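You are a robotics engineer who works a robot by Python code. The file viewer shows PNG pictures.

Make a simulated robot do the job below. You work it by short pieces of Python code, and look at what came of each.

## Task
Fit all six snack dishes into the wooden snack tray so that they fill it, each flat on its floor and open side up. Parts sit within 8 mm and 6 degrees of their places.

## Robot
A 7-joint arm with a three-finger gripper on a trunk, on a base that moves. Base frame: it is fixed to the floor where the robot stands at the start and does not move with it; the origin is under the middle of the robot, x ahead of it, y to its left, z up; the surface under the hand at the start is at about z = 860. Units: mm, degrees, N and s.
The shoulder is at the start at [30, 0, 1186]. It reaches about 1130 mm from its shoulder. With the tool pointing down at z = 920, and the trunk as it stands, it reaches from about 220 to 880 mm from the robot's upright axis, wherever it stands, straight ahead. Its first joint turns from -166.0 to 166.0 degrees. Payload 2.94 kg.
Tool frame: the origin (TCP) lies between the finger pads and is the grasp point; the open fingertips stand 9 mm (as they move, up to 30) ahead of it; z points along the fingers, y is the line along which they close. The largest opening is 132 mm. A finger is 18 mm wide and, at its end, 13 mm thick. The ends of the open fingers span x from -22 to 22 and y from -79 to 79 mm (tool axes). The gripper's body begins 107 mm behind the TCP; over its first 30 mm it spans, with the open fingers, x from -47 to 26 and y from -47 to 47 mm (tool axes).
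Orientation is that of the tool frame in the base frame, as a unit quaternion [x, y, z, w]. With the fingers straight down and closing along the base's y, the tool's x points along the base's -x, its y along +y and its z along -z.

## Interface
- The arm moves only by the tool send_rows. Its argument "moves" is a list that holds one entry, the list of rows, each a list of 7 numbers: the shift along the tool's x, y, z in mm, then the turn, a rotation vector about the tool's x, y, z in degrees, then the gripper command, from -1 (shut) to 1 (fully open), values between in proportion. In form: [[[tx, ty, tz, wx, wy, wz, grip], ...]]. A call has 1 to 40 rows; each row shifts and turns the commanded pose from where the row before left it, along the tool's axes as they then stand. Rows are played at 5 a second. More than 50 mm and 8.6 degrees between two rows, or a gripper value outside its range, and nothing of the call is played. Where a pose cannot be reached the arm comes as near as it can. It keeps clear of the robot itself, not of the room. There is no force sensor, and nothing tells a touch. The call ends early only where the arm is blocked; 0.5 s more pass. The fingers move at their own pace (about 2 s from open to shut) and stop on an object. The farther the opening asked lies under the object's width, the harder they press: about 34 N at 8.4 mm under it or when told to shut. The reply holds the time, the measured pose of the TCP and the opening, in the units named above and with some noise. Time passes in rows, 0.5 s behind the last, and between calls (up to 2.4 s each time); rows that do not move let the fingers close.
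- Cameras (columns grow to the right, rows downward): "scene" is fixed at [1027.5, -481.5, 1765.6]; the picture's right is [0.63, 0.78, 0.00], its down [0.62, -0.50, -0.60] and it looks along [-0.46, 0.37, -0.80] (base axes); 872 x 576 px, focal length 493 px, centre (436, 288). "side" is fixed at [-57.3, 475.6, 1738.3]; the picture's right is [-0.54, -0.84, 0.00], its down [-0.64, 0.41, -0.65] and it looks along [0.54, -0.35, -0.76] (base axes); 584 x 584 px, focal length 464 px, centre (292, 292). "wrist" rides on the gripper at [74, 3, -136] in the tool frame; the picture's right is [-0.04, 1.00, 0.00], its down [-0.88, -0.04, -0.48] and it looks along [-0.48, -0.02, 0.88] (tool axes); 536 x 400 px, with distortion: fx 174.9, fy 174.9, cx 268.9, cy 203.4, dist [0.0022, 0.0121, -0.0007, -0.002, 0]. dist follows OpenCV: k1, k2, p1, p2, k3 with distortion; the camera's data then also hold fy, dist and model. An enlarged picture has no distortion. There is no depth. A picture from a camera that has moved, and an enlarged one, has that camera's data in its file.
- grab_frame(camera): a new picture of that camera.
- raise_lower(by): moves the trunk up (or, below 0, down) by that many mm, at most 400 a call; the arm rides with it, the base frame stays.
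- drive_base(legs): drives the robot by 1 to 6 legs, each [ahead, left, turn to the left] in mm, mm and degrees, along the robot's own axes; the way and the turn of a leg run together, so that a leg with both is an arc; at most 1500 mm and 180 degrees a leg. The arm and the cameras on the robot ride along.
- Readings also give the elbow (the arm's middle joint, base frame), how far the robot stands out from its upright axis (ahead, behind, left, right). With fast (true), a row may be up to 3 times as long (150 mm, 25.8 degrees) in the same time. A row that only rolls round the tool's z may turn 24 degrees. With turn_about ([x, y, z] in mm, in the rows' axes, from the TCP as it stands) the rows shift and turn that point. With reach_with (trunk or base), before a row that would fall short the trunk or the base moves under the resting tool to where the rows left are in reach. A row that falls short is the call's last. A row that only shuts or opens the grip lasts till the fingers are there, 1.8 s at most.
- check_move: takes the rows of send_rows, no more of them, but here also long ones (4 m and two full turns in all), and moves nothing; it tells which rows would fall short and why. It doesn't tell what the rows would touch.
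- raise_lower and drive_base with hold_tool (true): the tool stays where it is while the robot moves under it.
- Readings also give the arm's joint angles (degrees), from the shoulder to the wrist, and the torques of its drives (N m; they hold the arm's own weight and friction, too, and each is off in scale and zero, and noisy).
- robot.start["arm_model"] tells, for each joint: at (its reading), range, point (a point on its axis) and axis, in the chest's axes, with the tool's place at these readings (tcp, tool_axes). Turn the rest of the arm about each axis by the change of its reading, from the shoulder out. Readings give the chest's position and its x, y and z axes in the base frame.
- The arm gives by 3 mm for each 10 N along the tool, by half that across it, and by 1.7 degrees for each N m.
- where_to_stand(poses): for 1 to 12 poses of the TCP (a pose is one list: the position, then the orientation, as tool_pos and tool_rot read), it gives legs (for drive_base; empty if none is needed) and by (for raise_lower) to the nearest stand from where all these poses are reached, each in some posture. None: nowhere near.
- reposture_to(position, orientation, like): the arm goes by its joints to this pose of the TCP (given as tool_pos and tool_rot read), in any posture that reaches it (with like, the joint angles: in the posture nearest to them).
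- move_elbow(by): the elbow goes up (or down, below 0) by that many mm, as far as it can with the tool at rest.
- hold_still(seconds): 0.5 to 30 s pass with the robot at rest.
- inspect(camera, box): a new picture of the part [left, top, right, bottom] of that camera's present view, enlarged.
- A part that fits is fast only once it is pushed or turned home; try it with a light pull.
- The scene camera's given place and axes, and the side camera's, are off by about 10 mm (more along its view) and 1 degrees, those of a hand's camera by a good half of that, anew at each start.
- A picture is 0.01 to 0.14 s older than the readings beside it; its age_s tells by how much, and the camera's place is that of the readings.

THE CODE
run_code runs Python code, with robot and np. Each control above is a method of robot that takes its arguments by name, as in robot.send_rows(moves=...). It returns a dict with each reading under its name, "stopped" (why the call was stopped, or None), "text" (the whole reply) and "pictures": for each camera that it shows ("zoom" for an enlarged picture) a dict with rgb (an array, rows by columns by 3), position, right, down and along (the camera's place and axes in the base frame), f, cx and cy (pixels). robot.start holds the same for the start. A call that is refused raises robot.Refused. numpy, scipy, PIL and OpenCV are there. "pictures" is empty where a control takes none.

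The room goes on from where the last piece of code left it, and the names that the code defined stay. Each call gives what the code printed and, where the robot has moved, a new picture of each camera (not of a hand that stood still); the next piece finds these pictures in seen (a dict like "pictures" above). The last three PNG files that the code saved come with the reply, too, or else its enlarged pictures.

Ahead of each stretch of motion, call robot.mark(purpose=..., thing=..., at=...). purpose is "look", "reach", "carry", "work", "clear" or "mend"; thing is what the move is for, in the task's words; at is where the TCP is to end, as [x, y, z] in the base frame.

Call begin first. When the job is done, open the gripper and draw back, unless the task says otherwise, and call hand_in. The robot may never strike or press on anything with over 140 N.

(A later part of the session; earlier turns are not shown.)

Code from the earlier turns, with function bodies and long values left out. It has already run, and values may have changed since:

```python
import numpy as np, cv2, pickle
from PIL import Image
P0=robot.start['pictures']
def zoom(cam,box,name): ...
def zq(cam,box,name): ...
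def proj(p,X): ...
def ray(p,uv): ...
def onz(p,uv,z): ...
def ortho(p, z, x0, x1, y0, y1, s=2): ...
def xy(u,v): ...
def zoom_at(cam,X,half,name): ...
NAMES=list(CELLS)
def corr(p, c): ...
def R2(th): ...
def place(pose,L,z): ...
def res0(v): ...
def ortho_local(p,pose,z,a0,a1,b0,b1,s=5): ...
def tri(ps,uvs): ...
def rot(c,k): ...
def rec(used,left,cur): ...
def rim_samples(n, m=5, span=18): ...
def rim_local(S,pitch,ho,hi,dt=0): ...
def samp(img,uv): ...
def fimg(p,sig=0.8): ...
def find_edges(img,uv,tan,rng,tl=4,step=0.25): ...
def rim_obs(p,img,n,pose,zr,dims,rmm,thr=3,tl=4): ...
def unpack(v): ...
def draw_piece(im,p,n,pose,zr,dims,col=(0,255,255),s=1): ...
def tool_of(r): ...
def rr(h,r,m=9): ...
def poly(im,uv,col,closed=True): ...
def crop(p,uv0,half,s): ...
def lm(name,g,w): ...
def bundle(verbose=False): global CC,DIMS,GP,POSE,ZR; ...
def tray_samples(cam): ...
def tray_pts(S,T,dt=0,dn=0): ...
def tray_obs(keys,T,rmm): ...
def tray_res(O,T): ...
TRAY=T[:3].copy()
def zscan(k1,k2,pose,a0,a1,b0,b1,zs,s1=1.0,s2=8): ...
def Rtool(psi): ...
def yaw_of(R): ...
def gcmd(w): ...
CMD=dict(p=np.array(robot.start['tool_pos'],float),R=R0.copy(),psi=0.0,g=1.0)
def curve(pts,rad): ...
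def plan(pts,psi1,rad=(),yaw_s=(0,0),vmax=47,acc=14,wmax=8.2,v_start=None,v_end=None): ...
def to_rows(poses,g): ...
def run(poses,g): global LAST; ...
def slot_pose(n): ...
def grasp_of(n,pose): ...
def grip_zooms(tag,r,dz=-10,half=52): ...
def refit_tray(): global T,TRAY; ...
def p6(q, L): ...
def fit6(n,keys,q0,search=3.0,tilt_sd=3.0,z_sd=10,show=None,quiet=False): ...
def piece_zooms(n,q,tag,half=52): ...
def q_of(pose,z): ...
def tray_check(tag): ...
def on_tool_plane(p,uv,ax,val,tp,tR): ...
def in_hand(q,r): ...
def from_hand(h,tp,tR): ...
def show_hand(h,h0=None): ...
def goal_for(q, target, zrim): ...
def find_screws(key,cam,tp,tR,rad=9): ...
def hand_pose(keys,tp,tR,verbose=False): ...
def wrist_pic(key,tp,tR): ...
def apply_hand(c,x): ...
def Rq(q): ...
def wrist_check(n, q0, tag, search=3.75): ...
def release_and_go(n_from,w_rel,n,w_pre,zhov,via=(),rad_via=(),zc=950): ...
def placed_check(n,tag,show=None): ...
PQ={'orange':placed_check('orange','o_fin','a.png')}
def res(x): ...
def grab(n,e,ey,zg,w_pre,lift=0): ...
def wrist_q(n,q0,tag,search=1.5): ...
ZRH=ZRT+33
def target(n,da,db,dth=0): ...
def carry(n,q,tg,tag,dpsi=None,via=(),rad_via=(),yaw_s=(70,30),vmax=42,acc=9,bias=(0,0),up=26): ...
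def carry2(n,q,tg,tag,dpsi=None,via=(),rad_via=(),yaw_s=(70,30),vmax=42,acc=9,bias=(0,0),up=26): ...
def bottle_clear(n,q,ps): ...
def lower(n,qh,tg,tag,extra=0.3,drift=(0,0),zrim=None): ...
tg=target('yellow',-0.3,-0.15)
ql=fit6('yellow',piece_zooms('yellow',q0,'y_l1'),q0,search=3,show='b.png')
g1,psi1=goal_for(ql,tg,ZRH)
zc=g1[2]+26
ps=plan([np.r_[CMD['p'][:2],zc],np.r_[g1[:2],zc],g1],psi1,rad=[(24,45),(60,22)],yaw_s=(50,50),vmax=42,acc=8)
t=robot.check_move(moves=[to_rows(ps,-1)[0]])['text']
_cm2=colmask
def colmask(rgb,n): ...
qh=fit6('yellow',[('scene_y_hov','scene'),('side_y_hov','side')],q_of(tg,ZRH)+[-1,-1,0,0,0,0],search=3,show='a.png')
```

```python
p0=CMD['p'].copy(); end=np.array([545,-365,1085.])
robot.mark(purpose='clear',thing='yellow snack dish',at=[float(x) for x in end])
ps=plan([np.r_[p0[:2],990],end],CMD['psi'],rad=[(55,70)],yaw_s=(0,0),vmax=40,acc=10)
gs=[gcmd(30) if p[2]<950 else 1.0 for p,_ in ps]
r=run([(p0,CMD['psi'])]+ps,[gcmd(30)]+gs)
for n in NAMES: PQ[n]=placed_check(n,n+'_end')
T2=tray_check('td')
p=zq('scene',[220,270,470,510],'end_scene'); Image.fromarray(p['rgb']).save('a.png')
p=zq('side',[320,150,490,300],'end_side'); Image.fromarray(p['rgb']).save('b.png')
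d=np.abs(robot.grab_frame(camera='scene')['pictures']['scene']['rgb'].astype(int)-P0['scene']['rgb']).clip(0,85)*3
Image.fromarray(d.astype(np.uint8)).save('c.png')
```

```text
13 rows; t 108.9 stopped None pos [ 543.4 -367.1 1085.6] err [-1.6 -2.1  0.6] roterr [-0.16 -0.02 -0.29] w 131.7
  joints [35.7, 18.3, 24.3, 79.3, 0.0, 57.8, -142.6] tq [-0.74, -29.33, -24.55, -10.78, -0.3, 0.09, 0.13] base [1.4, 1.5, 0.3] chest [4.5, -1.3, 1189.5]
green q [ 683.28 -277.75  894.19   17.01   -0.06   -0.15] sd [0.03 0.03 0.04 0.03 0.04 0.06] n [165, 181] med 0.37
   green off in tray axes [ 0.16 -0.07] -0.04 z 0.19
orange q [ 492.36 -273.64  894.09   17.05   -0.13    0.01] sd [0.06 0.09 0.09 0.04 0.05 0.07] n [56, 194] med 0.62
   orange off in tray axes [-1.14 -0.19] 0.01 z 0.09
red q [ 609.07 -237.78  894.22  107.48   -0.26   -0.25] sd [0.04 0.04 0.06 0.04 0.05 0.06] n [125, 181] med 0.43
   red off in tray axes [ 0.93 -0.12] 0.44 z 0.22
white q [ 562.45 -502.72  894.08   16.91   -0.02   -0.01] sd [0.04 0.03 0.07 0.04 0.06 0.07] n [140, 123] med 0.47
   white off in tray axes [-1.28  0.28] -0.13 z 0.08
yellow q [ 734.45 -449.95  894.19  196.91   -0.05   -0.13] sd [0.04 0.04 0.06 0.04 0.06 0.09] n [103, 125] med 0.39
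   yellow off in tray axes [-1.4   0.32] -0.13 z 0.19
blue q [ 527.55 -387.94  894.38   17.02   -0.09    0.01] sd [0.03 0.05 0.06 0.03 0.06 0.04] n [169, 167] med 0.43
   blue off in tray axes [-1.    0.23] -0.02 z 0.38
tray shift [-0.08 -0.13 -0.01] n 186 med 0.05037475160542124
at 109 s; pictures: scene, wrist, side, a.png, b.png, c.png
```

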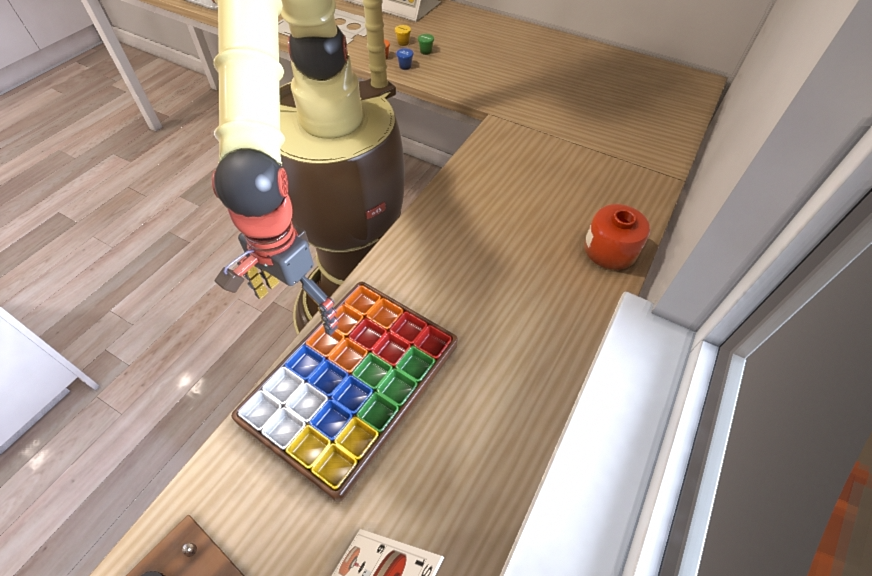

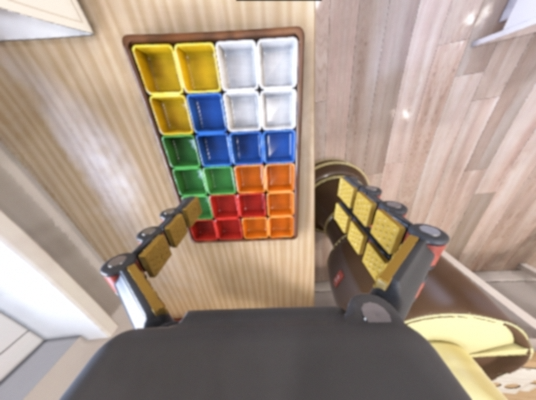

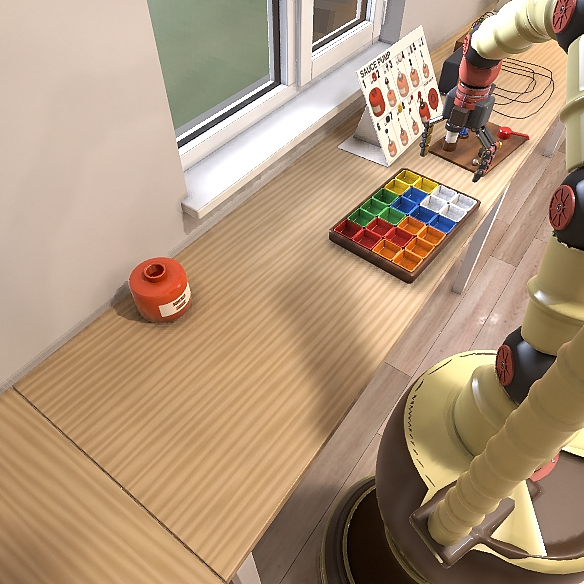

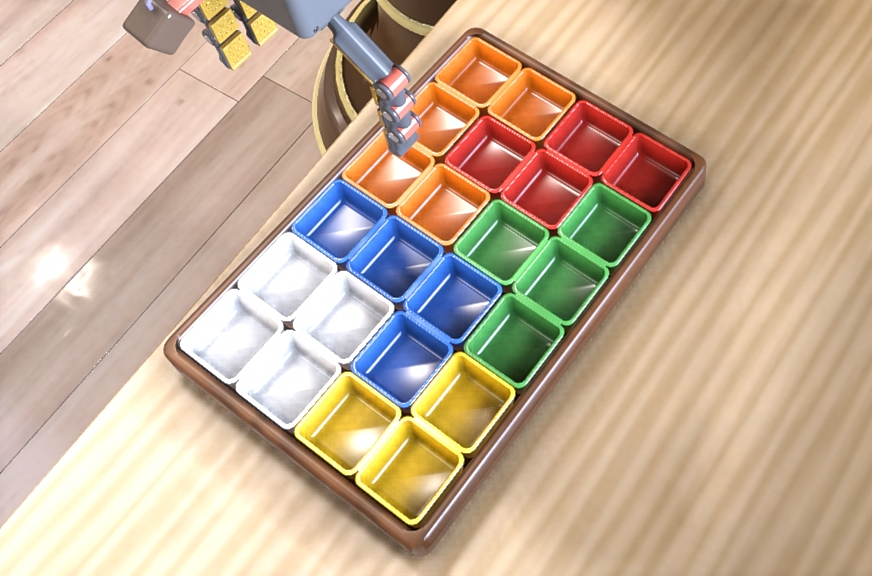

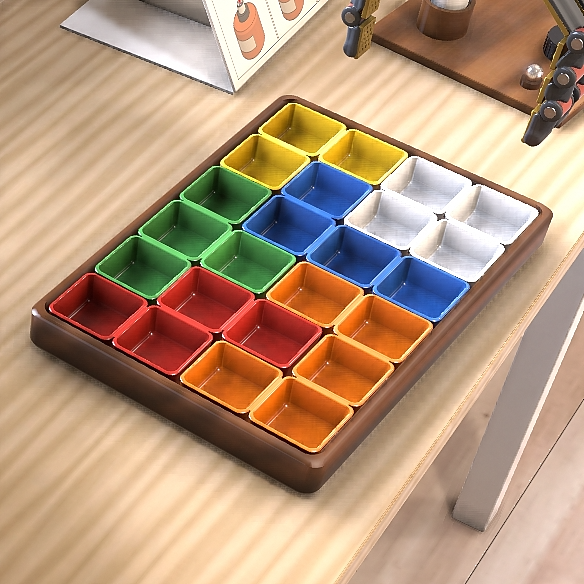

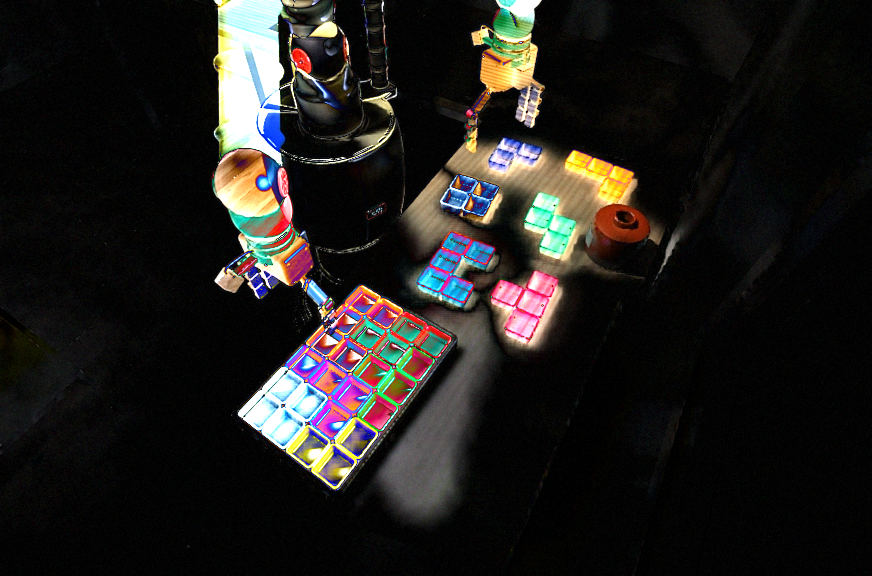

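Request:
hand_in()

```text
Handed in.
```

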